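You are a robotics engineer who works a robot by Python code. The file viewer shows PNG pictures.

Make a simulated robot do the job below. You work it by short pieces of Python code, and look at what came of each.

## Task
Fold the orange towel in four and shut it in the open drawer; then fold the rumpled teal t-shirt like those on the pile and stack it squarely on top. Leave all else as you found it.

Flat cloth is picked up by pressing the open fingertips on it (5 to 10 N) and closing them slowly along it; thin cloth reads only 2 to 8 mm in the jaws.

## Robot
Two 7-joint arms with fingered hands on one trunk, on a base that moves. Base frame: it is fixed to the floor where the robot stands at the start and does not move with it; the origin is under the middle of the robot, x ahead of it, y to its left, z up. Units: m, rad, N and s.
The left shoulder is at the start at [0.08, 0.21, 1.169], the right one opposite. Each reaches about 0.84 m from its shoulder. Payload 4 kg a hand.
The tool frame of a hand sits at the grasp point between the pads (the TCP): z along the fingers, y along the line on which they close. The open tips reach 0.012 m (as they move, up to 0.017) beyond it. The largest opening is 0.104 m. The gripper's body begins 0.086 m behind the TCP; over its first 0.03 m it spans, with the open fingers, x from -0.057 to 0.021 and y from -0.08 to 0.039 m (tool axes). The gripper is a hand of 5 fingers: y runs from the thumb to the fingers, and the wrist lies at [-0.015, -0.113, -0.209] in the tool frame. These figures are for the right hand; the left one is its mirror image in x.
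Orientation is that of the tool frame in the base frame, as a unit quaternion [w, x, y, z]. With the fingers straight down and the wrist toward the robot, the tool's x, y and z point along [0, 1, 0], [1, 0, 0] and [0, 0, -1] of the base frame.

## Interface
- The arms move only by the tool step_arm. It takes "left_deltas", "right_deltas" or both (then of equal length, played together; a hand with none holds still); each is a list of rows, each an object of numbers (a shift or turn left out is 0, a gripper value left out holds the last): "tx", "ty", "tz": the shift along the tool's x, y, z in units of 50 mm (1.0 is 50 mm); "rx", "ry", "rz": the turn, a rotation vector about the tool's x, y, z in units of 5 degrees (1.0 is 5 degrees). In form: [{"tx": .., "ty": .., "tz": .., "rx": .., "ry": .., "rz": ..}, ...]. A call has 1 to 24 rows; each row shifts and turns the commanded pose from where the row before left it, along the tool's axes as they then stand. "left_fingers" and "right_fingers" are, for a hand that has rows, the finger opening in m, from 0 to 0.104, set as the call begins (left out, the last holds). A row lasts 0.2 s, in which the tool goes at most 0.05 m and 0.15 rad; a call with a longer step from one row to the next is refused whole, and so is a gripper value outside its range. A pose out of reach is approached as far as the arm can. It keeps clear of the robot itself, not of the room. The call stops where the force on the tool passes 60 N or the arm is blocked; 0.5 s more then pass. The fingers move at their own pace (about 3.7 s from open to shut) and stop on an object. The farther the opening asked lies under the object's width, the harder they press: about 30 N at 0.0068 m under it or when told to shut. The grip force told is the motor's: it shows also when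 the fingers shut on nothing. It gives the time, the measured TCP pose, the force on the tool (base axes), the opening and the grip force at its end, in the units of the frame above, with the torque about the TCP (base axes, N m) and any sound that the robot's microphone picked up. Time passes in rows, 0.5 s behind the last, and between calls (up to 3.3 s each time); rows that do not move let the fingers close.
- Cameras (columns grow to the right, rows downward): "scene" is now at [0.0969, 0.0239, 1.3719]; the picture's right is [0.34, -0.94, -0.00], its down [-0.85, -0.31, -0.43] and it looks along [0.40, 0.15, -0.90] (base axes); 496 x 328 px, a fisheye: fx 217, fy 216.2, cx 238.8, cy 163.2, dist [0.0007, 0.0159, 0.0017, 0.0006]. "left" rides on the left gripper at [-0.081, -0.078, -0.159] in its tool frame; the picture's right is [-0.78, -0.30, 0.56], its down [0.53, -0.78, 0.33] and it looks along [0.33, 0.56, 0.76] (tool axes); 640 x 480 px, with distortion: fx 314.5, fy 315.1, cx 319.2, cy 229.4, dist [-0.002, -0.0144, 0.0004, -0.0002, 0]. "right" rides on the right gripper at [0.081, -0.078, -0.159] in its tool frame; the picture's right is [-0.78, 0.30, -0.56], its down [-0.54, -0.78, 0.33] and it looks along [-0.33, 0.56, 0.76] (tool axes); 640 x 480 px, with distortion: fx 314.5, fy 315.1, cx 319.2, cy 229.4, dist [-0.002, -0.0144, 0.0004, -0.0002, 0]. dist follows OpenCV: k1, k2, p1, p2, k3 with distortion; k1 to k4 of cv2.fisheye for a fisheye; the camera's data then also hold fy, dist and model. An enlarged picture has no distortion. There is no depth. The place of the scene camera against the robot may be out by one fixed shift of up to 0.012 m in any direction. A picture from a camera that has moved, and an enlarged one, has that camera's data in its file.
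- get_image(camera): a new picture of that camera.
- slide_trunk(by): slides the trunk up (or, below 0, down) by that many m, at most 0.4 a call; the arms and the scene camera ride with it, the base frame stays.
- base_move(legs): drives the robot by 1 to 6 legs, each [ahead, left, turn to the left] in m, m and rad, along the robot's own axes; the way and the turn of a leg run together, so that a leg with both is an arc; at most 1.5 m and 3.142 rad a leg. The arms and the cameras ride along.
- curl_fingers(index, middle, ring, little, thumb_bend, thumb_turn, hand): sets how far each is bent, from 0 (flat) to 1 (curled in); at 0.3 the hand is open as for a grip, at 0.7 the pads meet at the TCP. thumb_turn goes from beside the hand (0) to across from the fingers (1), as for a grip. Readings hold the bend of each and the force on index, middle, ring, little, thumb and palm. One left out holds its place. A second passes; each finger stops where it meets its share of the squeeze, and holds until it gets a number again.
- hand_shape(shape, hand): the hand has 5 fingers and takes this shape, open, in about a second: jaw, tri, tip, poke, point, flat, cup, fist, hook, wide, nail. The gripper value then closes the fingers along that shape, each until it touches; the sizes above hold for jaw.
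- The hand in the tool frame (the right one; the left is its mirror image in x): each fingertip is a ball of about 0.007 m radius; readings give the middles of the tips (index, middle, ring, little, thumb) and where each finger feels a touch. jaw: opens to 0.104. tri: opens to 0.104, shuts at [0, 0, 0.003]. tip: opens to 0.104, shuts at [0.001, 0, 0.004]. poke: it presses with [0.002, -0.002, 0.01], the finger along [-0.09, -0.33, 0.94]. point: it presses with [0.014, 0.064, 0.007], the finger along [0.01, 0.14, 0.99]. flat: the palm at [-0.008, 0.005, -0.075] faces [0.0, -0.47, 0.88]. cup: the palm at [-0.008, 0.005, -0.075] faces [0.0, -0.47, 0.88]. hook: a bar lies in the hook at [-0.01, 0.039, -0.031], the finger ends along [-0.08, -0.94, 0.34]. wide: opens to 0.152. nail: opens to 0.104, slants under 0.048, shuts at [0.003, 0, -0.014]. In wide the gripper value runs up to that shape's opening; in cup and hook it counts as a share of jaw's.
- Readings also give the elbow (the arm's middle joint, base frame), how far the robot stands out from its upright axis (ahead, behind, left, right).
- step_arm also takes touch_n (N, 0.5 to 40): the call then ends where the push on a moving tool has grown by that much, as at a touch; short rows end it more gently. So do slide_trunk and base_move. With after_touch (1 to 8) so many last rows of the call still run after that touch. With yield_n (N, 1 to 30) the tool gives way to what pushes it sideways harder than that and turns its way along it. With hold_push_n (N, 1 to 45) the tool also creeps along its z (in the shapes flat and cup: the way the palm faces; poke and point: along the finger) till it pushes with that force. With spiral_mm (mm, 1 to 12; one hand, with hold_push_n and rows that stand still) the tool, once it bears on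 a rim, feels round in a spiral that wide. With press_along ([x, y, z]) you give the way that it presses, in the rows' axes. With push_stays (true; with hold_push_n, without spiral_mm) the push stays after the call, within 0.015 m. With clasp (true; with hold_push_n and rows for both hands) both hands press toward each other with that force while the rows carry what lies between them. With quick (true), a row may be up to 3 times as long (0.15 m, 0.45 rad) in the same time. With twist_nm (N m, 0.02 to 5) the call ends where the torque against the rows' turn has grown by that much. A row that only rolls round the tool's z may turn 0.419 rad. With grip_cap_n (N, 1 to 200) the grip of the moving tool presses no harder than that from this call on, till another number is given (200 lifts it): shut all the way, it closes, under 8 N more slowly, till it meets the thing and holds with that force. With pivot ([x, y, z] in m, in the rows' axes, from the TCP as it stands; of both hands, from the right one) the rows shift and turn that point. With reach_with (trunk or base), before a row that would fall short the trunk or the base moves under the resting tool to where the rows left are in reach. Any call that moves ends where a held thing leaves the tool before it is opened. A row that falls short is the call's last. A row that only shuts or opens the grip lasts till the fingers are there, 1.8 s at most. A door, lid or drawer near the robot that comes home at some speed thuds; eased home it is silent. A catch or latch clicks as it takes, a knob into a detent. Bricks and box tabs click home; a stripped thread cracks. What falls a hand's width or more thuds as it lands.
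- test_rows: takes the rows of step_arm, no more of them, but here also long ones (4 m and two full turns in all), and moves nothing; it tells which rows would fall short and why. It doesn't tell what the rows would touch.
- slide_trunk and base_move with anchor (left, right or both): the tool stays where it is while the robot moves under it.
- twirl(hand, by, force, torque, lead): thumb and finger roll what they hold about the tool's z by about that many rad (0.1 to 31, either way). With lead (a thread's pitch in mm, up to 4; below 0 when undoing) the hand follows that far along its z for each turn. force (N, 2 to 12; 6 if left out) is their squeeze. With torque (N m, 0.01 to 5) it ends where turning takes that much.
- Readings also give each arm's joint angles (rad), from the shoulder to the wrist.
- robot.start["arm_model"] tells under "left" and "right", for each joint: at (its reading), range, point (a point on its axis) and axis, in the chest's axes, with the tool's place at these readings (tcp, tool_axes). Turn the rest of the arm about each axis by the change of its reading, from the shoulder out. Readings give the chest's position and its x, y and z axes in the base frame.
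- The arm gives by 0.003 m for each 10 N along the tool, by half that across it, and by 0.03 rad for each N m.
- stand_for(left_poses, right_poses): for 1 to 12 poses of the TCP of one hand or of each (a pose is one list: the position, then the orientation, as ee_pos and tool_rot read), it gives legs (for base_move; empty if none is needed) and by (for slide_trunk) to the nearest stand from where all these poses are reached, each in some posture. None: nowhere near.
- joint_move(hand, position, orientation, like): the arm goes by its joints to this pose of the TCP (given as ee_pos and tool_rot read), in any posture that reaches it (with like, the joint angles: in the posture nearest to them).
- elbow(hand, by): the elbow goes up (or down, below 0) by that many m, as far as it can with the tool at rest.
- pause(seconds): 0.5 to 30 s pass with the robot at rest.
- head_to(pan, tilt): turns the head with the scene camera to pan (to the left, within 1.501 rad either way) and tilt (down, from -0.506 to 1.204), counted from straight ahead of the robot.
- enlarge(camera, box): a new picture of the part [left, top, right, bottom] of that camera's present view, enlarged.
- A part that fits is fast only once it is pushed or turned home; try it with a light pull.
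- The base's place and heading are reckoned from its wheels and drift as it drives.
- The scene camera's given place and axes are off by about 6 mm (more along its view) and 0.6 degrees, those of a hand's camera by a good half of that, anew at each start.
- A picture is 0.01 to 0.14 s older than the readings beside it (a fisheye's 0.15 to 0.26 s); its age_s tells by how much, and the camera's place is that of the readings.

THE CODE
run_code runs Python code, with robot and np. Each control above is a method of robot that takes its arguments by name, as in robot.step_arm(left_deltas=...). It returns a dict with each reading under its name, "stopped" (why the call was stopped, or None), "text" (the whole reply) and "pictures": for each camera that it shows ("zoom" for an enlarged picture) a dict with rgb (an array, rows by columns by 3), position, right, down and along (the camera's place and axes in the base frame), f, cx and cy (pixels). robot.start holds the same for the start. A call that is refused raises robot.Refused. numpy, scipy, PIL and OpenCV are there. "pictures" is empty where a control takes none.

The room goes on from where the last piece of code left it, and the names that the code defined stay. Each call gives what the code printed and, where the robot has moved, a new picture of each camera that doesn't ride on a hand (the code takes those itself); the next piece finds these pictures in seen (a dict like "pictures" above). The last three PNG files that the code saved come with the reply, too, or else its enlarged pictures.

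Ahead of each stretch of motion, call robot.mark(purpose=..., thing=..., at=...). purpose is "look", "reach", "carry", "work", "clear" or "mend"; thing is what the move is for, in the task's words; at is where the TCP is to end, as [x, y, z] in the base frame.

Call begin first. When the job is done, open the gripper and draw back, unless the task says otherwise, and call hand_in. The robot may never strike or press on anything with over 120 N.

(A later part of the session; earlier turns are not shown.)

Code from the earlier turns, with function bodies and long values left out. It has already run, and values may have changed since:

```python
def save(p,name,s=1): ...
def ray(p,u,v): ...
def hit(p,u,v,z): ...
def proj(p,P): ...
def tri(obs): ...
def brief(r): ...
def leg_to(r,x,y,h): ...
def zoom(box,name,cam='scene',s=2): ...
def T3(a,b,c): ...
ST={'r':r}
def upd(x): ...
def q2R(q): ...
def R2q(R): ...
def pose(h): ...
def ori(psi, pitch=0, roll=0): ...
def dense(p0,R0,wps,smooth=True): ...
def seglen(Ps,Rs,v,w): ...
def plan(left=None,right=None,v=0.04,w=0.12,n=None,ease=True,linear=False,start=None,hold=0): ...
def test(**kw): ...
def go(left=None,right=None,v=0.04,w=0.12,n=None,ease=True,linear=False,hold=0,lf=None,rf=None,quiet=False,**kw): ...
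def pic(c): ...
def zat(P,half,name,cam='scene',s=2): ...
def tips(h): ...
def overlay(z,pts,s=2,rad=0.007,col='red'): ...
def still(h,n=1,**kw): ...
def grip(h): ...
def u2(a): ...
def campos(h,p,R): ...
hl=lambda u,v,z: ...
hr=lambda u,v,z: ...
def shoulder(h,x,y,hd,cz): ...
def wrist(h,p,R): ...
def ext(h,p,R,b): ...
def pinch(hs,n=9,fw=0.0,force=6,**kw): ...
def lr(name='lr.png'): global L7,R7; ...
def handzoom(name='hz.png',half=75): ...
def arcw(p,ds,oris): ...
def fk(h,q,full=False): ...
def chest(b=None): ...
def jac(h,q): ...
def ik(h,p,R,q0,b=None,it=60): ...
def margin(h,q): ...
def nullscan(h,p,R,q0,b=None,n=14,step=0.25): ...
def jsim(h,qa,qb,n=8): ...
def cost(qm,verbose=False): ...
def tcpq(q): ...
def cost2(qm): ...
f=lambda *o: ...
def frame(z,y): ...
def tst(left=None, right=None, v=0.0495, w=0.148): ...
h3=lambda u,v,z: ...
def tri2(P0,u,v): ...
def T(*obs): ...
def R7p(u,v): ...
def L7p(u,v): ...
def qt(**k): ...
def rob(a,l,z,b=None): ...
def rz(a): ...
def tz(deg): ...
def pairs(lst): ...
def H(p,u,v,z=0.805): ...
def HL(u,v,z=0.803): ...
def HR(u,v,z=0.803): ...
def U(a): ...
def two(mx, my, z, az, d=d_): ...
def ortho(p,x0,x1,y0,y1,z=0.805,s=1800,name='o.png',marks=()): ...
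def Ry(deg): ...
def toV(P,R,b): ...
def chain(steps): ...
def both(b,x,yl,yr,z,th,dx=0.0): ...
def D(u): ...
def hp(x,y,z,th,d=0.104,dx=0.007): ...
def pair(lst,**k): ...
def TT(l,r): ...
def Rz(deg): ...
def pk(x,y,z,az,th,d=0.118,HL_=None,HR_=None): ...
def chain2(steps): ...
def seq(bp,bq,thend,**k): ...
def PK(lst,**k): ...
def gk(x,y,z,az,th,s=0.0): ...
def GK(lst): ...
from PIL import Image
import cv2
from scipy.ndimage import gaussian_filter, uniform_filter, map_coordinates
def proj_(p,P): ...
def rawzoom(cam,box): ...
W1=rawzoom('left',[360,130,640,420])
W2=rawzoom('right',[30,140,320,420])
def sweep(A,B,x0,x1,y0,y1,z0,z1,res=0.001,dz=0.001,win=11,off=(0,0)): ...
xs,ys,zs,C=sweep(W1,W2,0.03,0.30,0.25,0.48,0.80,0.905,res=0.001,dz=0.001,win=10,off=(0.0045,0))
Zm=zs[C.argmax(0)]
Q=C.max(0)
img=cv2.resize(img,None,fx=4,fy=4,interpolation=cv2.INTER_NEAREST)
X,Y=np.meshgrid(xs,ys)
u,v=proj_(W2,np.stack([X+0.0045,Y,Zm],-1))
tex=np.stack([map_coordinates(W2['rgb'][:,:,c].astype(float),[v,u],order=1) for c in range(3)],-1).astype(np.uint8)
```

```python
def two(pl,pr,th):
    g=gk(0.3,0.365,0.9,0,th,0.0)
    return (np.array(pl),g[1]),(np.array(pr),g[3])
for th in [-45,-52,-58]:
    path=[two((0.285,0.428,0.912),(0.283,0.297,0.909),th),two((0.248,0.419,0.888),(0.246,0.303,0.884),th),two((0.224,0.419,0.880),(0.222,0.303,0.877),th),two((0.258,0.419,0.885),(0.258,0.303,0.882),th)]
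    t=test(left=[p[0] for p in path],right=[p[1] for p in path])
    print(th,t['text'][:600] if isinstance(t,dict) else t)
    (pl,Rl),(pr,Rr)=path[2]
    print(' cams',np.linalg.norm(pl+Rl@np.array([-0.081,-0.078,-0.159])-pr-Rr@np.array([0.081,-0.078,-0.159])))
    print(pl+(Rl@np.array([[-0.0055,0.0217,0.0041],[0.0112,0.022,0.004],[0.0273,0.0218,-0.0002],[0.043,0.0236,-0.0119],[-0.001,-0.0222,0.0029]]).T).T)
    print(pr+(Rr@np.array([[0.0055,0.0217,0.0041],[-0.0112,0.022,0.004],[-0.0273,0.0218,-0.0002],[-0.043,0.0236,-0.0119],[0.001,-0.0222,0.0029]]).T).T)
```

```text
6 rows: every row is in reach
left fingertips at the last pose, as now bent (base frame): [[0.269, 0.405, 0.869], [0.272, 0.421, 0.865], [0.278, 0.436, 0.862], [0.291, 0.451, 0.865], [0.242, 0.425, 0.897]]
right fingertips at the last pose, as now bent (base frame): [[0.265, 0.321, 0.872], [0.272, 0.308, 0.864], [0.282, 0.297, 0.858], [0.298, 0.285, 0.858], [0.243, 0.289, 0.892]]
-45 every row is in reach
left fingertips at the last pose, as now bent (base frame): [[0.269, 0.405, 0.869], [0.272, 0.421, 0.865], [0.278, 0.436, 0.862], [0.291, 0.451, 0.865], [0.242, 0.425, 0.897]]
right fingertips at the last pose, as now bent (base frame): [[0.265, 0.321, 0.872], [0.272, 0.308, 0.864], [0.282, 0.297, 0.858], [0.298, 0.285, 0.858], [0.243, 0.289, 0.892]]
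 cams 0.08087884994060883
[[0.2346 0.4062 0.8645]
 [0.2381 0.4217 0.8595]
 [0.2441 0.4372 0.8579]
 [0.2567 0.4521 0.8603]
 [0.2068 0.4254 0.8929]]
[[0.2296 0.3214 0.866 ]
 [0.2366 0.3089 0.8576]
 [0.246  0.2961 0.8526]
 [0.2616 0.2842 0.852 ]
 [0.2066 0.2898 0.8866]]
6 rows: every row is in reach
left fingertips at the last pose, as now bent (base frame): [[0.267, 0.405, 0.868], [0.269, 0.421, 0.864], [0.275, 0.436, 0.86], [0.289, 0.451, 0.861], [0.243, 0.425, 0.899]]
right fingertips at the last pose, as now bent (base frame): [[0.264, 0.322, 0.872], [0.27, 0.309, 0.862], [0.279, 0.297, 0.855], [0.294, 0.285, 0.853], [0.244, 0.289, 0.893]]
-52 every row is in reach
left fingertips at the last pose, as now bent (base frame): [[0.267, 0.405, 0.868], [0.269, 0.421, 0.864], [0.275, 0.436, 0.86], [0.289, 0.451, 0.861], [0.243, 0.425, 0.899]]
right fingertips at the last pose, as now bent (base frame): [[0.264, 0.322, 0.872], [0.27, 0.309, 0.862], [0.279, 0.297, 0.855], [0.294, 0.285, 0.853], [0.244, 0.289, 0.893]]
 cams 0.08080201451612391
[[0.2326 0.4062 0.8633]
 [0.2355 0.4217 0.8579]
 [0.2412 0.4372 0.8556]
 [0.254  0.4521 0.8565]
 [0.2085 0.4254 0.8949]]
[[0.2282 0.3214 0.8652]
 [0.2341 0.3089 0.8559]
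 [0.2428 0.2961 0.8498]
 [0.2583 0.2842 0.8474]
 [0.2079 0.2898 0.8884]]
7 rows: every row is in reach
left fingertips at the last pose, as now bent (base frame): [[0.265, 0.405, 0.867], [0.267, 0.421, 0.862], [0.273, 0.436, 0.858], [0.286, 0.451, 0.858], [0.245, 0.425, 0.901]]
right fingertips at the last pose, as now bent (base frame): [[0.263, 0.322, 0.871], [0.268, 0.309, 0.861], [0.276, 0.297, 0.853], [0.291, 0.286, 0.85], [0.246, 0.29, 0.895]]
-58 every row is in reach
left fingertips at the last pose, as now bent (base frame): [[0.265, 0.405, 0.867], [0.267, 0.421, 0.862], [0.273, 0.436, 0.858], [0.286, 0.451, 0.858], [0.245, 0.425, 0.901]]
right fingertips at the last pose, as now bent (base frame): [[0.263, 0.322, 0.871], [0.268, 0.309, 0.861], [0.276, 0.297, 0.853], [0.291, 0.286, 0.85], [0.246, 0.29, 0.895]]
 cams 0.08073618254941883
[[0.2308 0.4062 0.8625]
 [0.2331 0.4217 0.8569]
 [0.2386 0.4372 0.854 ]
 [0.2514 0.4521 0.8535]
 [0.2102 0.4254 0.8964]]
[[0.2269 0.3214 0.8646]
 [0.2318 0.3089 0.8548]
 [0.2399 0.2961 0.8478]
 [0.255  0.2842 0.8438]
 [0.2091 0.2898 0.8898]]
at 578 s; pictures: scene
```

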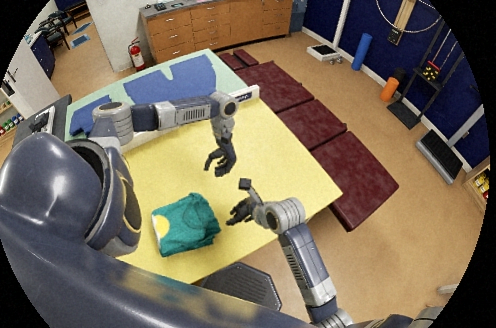

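```python
th=-50
robot.mark(purpose='reach',thing='teal t-shirt',at=[0.223,0.361,0.879])
path=[two((0.285,0.428,0.917),(0.283,0.297,0.914),-48),two((0.248,0.419,0.897),(0.247,0.303,0.893),th)]
r=go(left=[p[0] for p in path],right=[p[1] for p in path],v=0.025)
lr()
Y1=rawzoom('left',[230,150,500,390]); Y2=rawzoom('right',[140,150,410,390])
im=np.hstack([cv2.resize(Y1['rgb'],None,fx=1.5,fy=1.5,interpolation=cv2.INTER_CUBIC),cv2.resize(Y2['rgb'],None,fx=1.5,fy=1.5,interpolation=cv2.INTER_CUBIC)])
Image.fromarray(im).save('yy.png')
Zs=zat([0.2,0.365,0.87],40,'z_pile.png')
```

```text
{'t': 580.6, 'stopped': None, 'left_ee_pos': [0.2487, 0.4179, 0.8972], 'left_ft_force': [-4.2, -3.1, 2.0], 'left_opening': 0.0294, 'right_ee_pos': [0.2474, 0.3035, 0.8938], 'right_ft_force': [1.1, -1.6, -0.5], 'right_opening': 0.0292, 'robot x, y, heading': [0.1951, -0.0157, 0.704]}
  > left joints allow a turn about the tool's z of: [1.396, -2.967]
  > right joints allow a turn about the tool's z of: [1.92, -2.094]
left err [ 0.0007 -0.0011  0.0002] roterr 0.3 rows 6
right err [0.0004 0.0005 0.0008] roterr 0.3 rows 6
at 581 s; pictures: scene, lr.png, yy.png, z_pile.png
```

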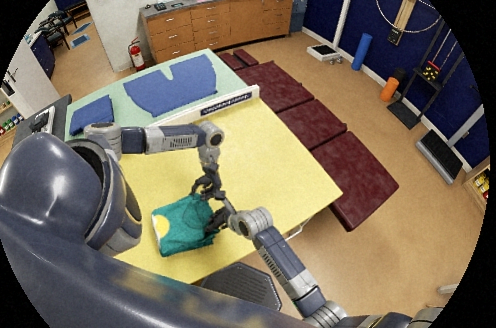

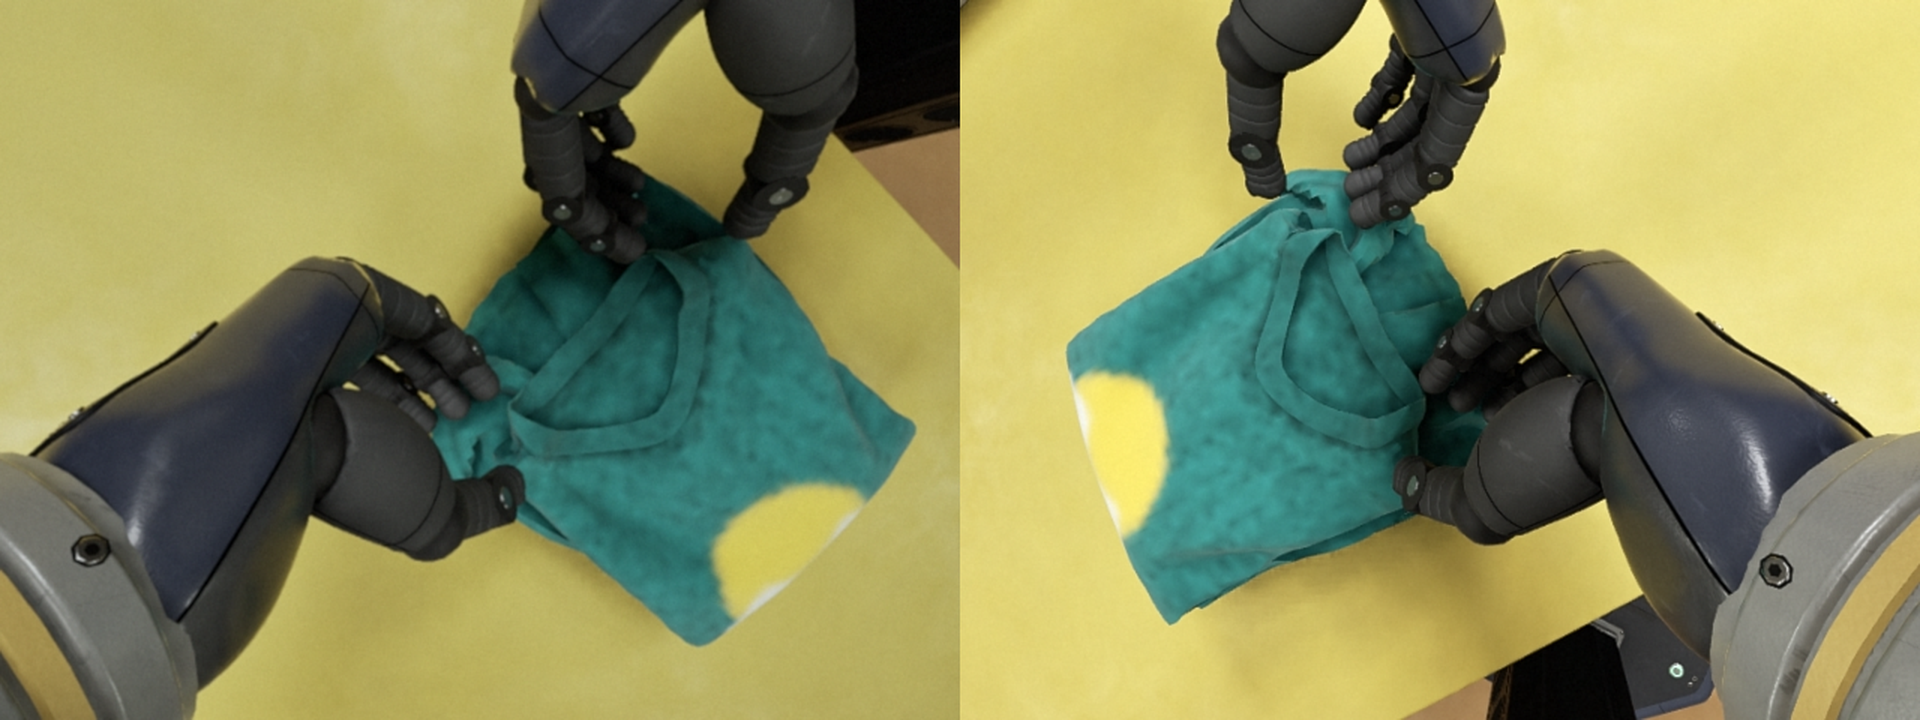

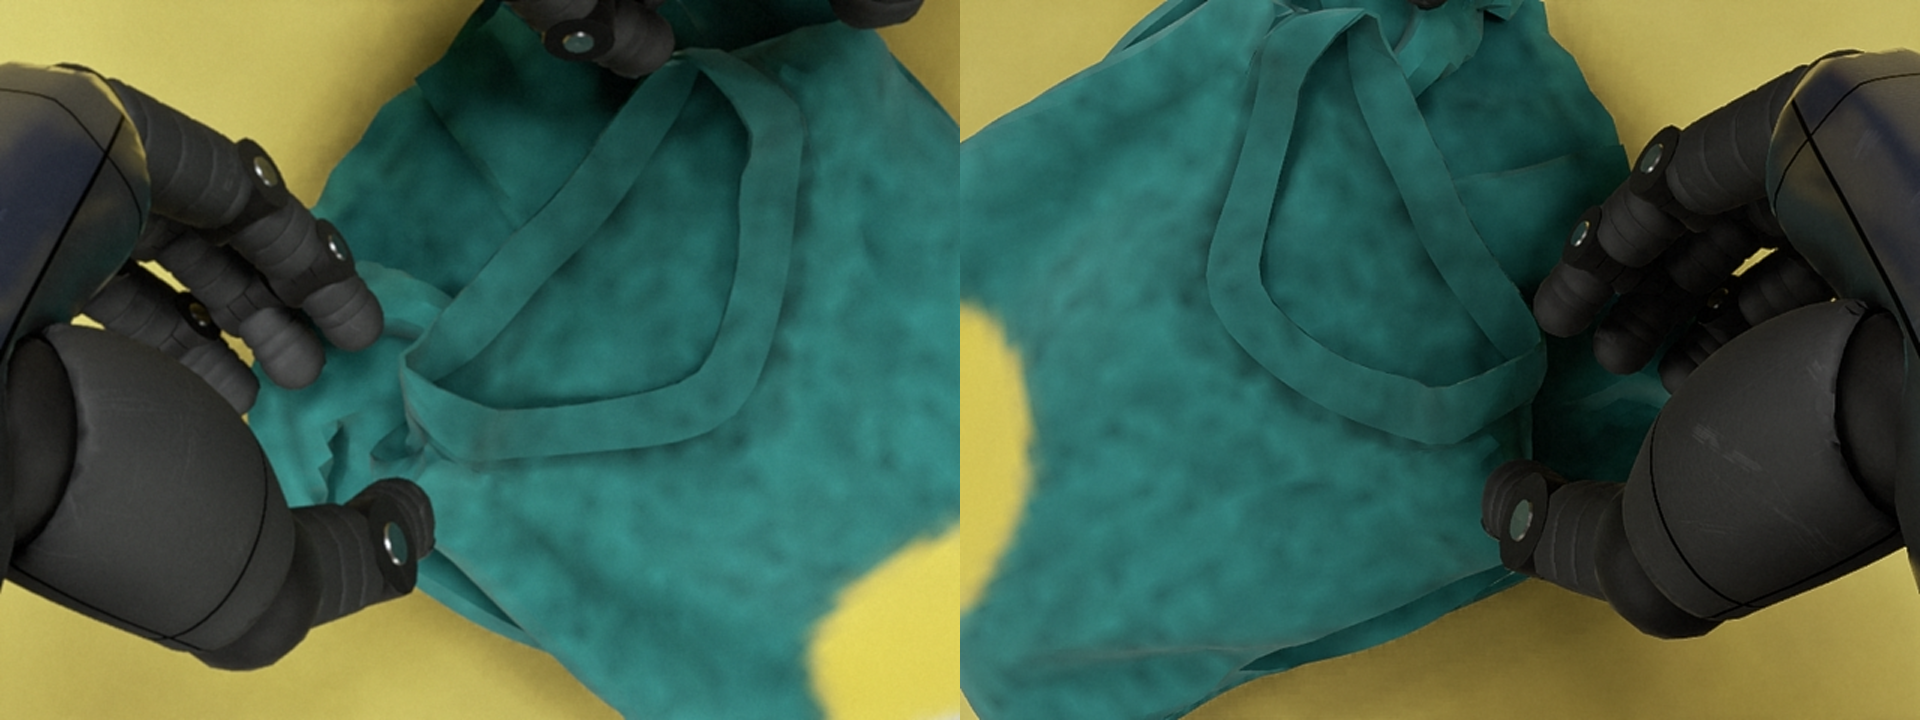

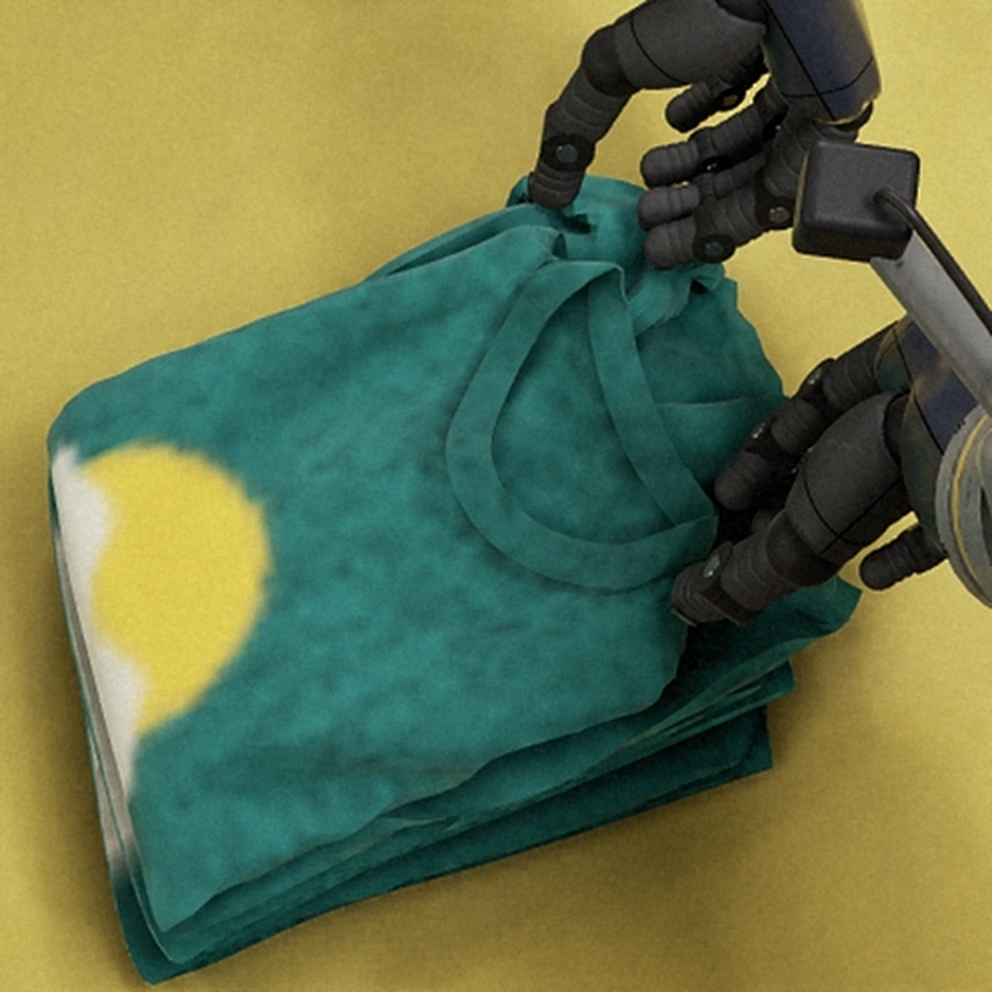

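```python
path=[two((0.243,0.418,0.886),(0.244,0.304,0.881),th),two((0.224,0.417,0.882),(0.224,0.305,0.878),th)]
r=go(left=[p[0] for p in path],right=[p[1] for p in path],v=0.008)
def yy(name='yy.png'):
    global Y1,Y2
    Y1=rawzoom('left',[230,150,500,390]); Y2=rawzoom('right',[140,150,410,390])
    im=np.hstack([cv2.resize(Y1['rgb'],None,fx=1.5,fy=1.5,interpolation=cv2.INTER_CUBIC),cv2.resize(Y2['rgb'],None,fx=1.5,fy=1.5,interpolation=cv2.INTER_CUBIC)])
    Image.fromarray(im).save(name)
lr(); yy()
Zs=zat([0.2,0.365,0.87],40,'z_pile.png')
print(ST['r']['left_finger forces'],ST['r']['right_finger forces'])
```

```text
{'t': 582.2, 'stopped': None, 'left_ee_pos': [0.2241, 0.4174, 0.8819], 'left_ft_force': [-3.5, -2.6, 3.3], 'left_opening': 0.0294, 'right_ee_pos': [0.2243, 0.3051, 0.8787], 'right_ft_force': [0.1, -0.2, 1.7], 'right_opening': 0.0292, 'robot x, y, heading': [0.1951, -0.0157, 0.704]}
  > left joints allow a turn about the tool's z of: [1.396, -2.967]
  > right joints allow a turn about the tool's z of: [1.745, -0.524]
left err [ 0.0001  0.0004 -0.0001] roterr 0.2 rows 6
right err [0.0003 0.0001 0.0007] roterr 0.5 rows 6
[0.1, 0.0, 0.0, 0.0, 0.0, 0.1] [0.0, 0.0, 0.0, 0.0, 0.0, 0.0]
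at 582 s; pictures: scene, lr.png, yy.png, z_pile.png
```

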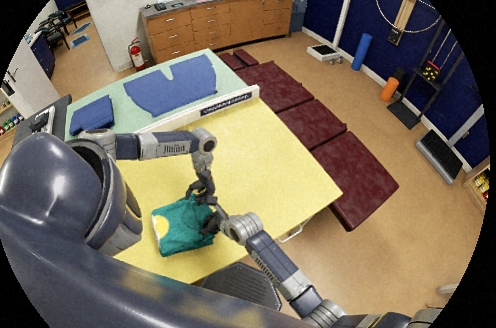

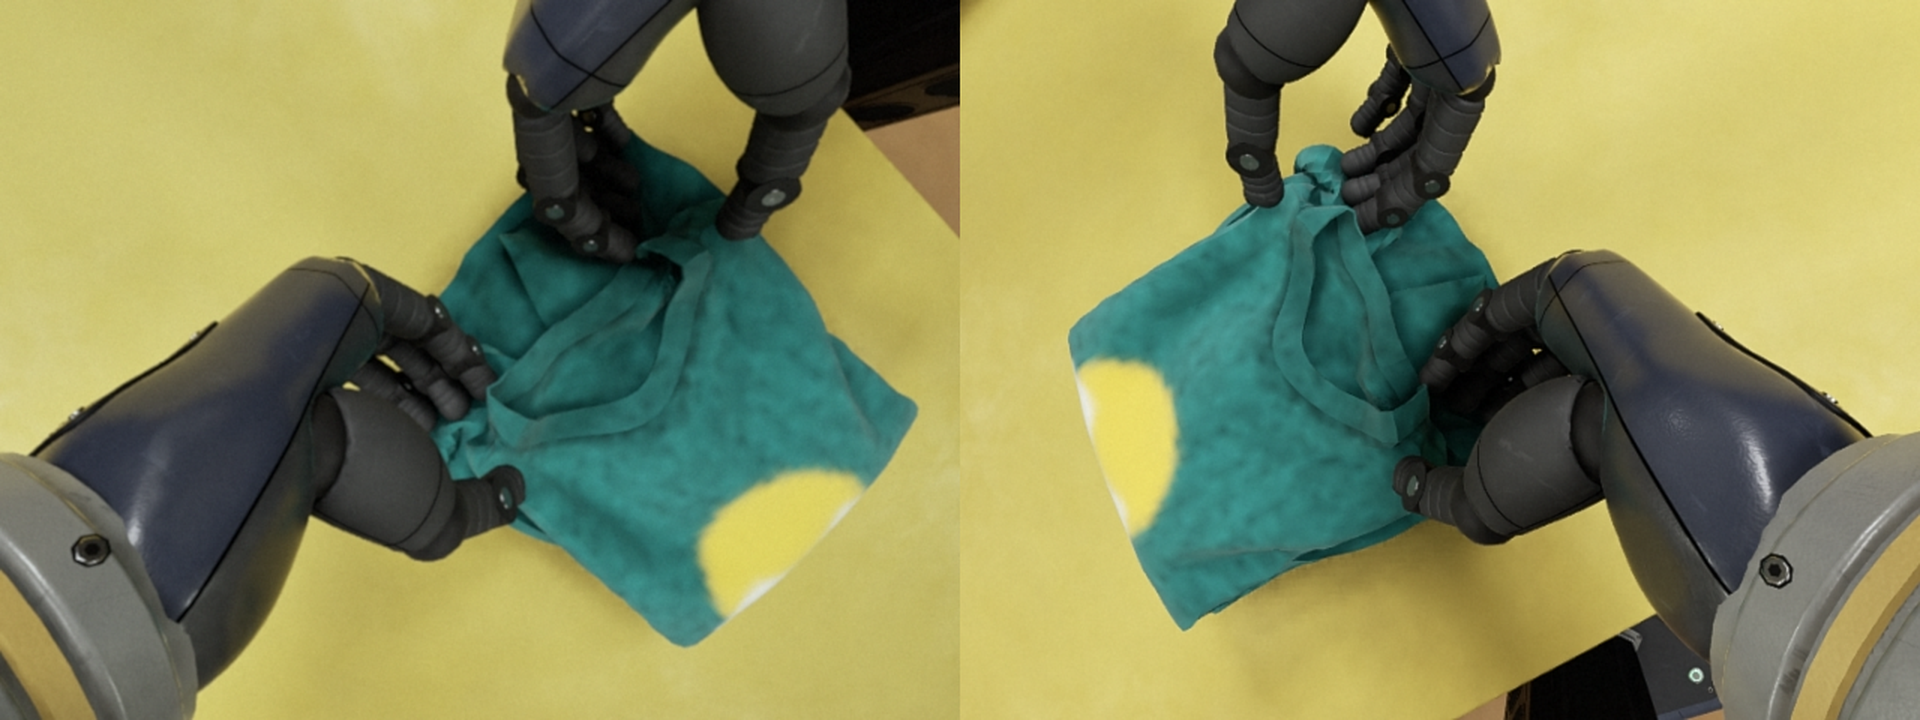

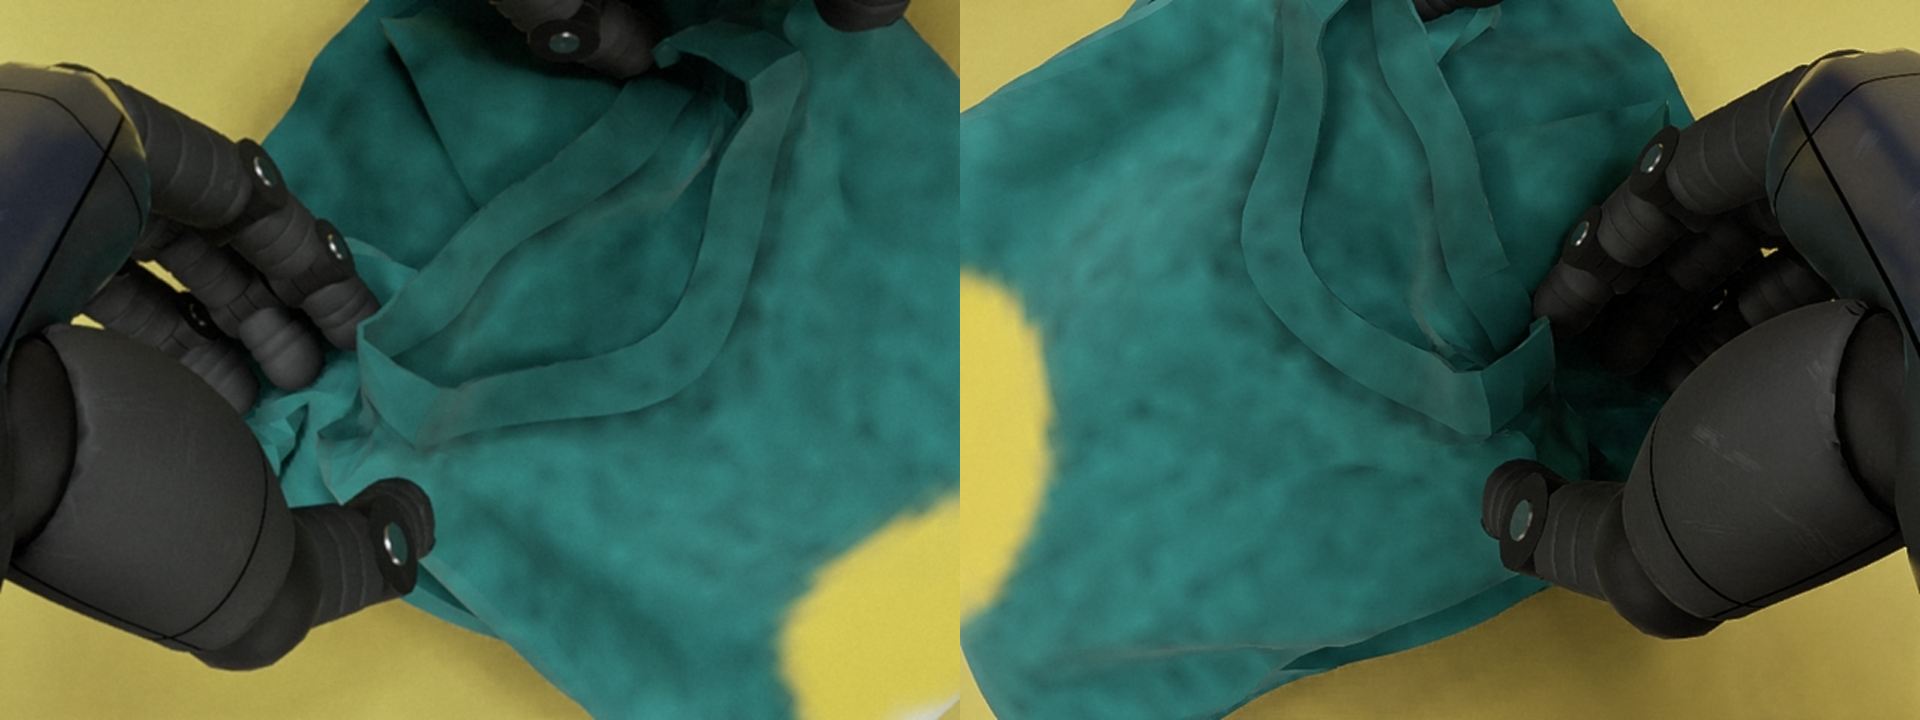

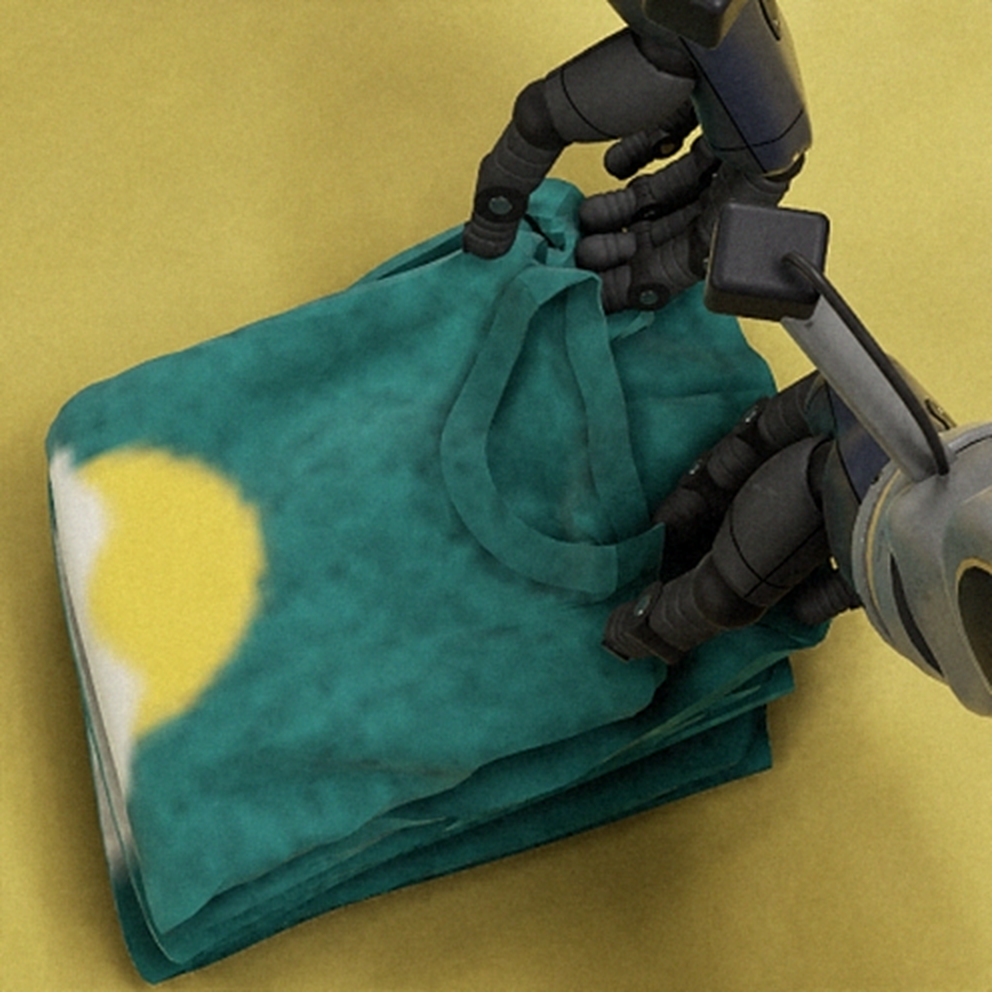

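```python
r=robot.step_arm(left_deltas=[{}]*4,right_deltas=[{}]*4,left_fingers=0.0,right_fingers=0.0); upd(r); brief(r)
lr(); yy()
Zs=zat([0.2,0.365,0.87],40,'z_pile.png')
print(ST['r']['left_finger forces'],ST['r']['right_finger forces'],r['left_opening'],r['right_opening'])
```

```text
{'t': 585.4, 'stopped': None, 'left_ee_pos': [0.224, 0.4174, 0.882], 'left_ft_force': [-3.7, -2.5, 2.9], 'left_opening': 0.0, 'right_ee_pos': [0.2239, 0.305, 0.8784], 'right_ft_force': [-0.5, 0.2, 0.1], 'right_opening': 0.0, 'robot x, y, heading': [0.1951, -0.0157, 0.704]}
  > left joints allow a turn about the tool's z of: [1.396, -2.967]
  > right joints allow a turn about the tool's z of: [1.745, -0.524]
[0.0, 0.0, 0.1, 0.0, 0.0, 0.0] [0.0, 0.0, 0.0, 0.0, 0.0, 0.0] 0.0 0.0
at 586 s; pictures: scene, lr.png, yy.png, z_pile.png
```

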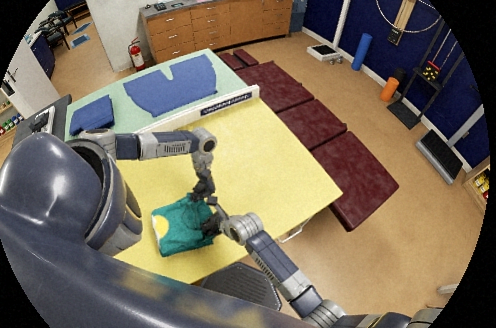

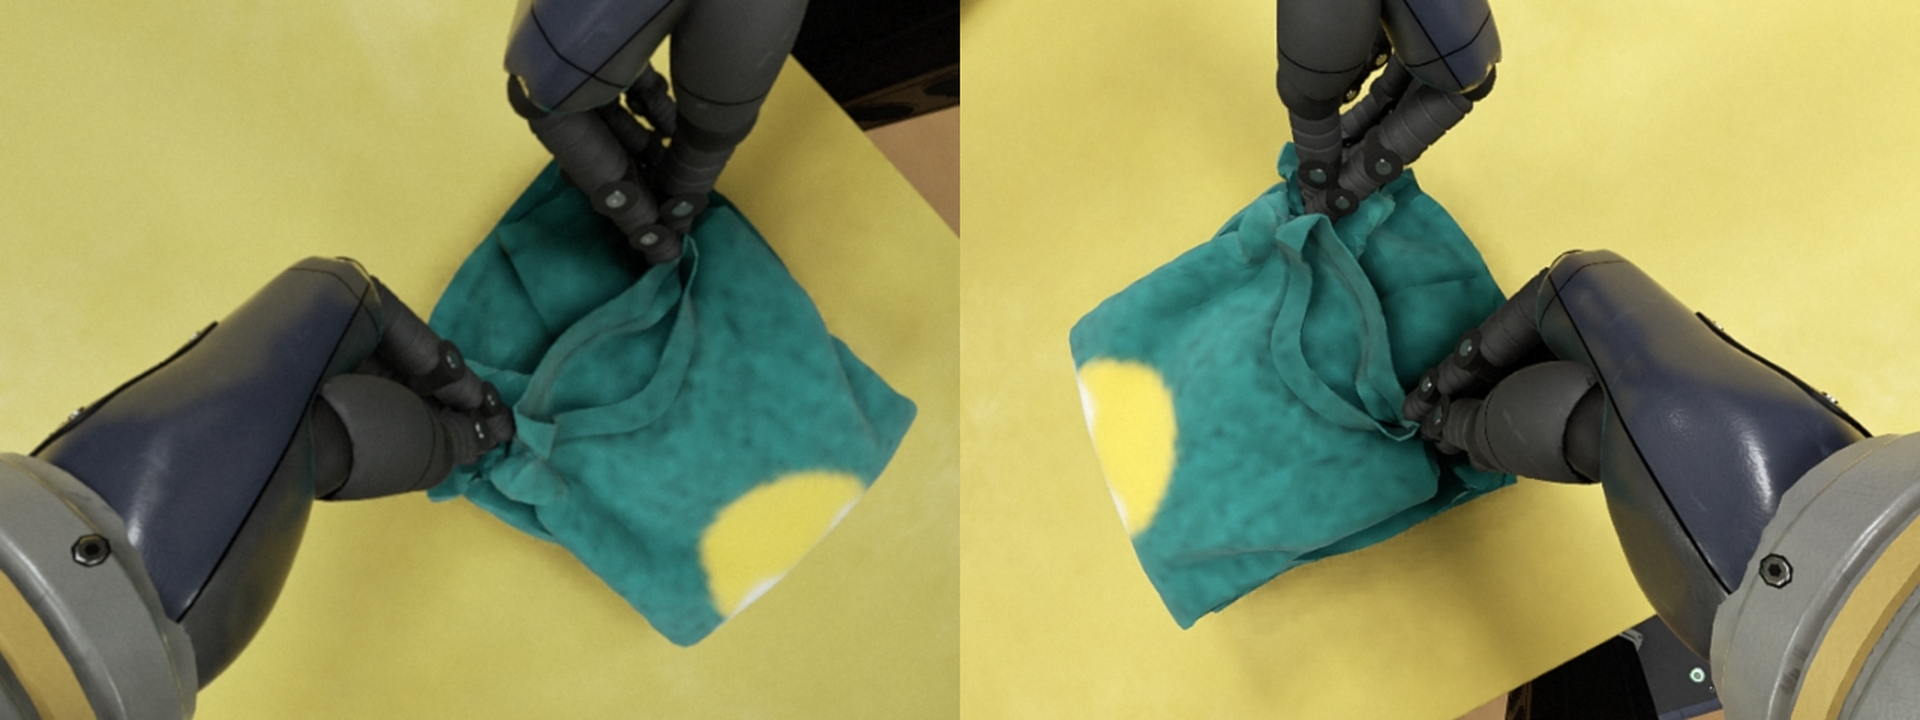

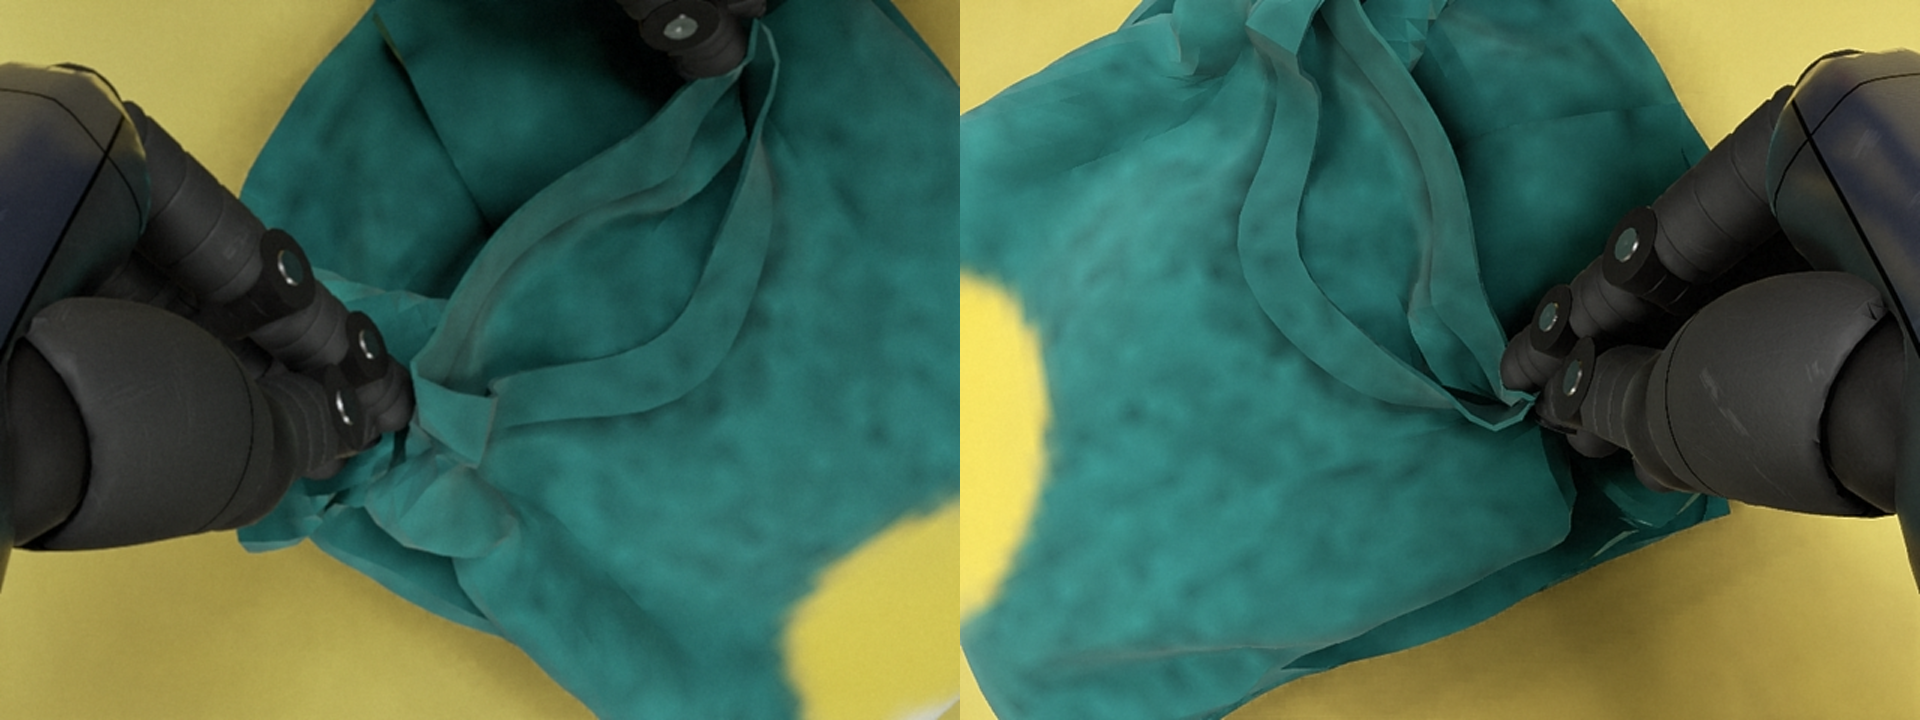

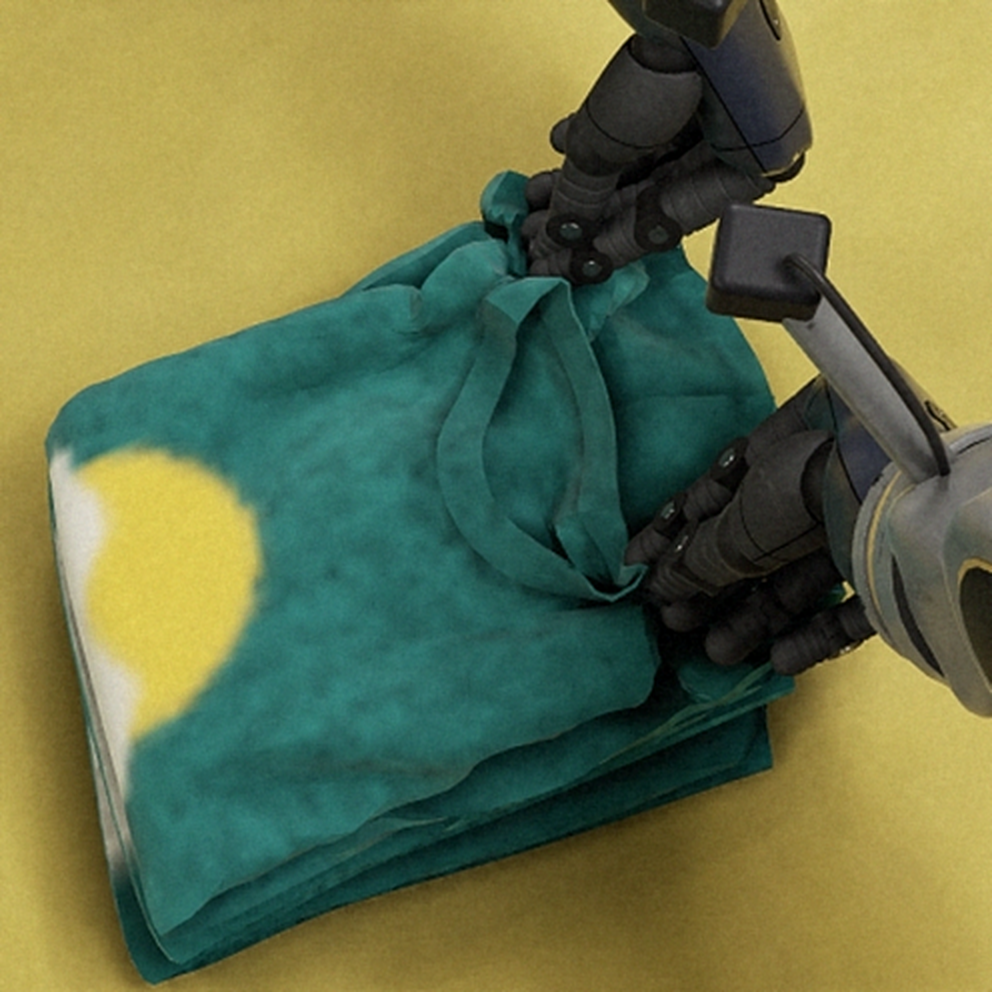

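```python
def hmap(A,B,x0=0.13,x1=0.30,y0=0.26,y1=0.47,cal=(0.10,0.17,0.31,0.42),name='hm.png',win=8,sc=5,step=0.01):
    bs=[]
    for ox in np.arange(-0.002,0.0075,0.001):
        xs,ys,zs,C=sweep(A,B,*cal,0.85,0.90,res=0.0015,dz=0.002,off=(ox,0)); bs.append((C.max(0).mean(),ox))
    q,ox=max(bs); print('off',ox,q)
    xs,ys,zs,C=sweep(A,B,x0,x1,y0,y1,0.80,0.915,res=0.001,dz=0.001,win=win,off=(ox,0))
    Zm=zs[C.argmax(0)]; Q=C.max(0)
    img=cv2.applyColorMap(np.clip((Zm-0.82)/0.08*255,0,255).astype(np.uint8),cv2.COLORMAP_JET)[:,:,::-1].copy(); img[Q<0.55]=0
    img=cv2.resize(img,None,fx=sc,fy=sc,interpolation=cv2.INTER_NEAREST)
    X,Y=np.meshgrid(xs,ys); Zf=cv2.medianBlur(((Zm-0.8)*2000).astype(np.uint8),9)/2000+0.8
    u,v=proj_(B,np.stack([X+ox,Y,Zf],-1))
    tex=np.stack([map_coordinates(B['rgb'][:,:,c].astype(float),[v,u],order=1) for c in range(3)],-1).astype(np.uint8)
    tex=cv2.resize(tex,None,fx=sc,fy=sc,interpolation=cv2.INTER_CUBIC)
    for x in np.arange(x0+0.01,x1-0.005,step):
        for y in np.arange(y0+0.01,y1-0.005,step):
            i=int(round((y1-y)/0.001)); j=int(round((x-x0)/0.001))
            if Q[i,j]>=0.55: cv2.putText(img,'%d'%round(np.median(Zm[i-1:i+2,j-1:j+2])*1000),(j*sc-14,i*sc+5),cv2.FONT_HERSHEY_SIMPLEX,0.45,(0,0,0),1,cv2.LINE_AA)
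    for im_ in (img,tex):
        for x in np.arange(x0+0.01,x1,0.02): cv2.putText(im_,'%.2f'%x,(int((x-x0)*1000*sc)-15,15),cv2.FONT_HERSHEY_SIMPLEX,0.5,(255,255,255),1)
        for y in np.arange(y0+0.01,y1,0.02): cv2.putText(im_,'%.2f'%y,(0,int((y1-y)*1000*sc)+5),cv2.FONT_HERSHEY_SIMPLEX,0.5,(255,255,255),1)
    Image.fromarray(np.hstack([img,tex])).save(name)
    return xs,ys,Zm,Q
W1=rawzoom('left',[270,110,600,400]); W2=rawzoom('right',[60,80,390,380])
hm=hmap(W1,W2)
Image.fromarray(cv2.resize(W1['rgb'],None,fx=2,fy=2,interpolation=cv2.INTER_CUBIC)).save('w1.png')
Image.fromarray(cv2.resize(W2['rgb'],None,fx=2,fy=2,interpolation=cv2.INTER_CUBIC)).save('w2.png')
print(tips('left'),tips('right'))
```

```text
off 0.003 0.8901335254753355
[[0.22   0.4104 0.8806]
 [0.2228 0.4279 0.8748]
 [0.2277 0.4433 0.8735]
 [0.2417 0.4579 0.875 ]
 [0.2239 0.4192 0.8786]] [[0.22   0.3142 0.878 ]
 [0.2248 0.2984 0.8692]
 [0.2346 0.2827 0.8633]
 [0.2487 0.2728 0.8641]
 [0.2246 0.3065 0.8756]]
at 586 s; pictures: hm.png, w1.png, w2.png
```

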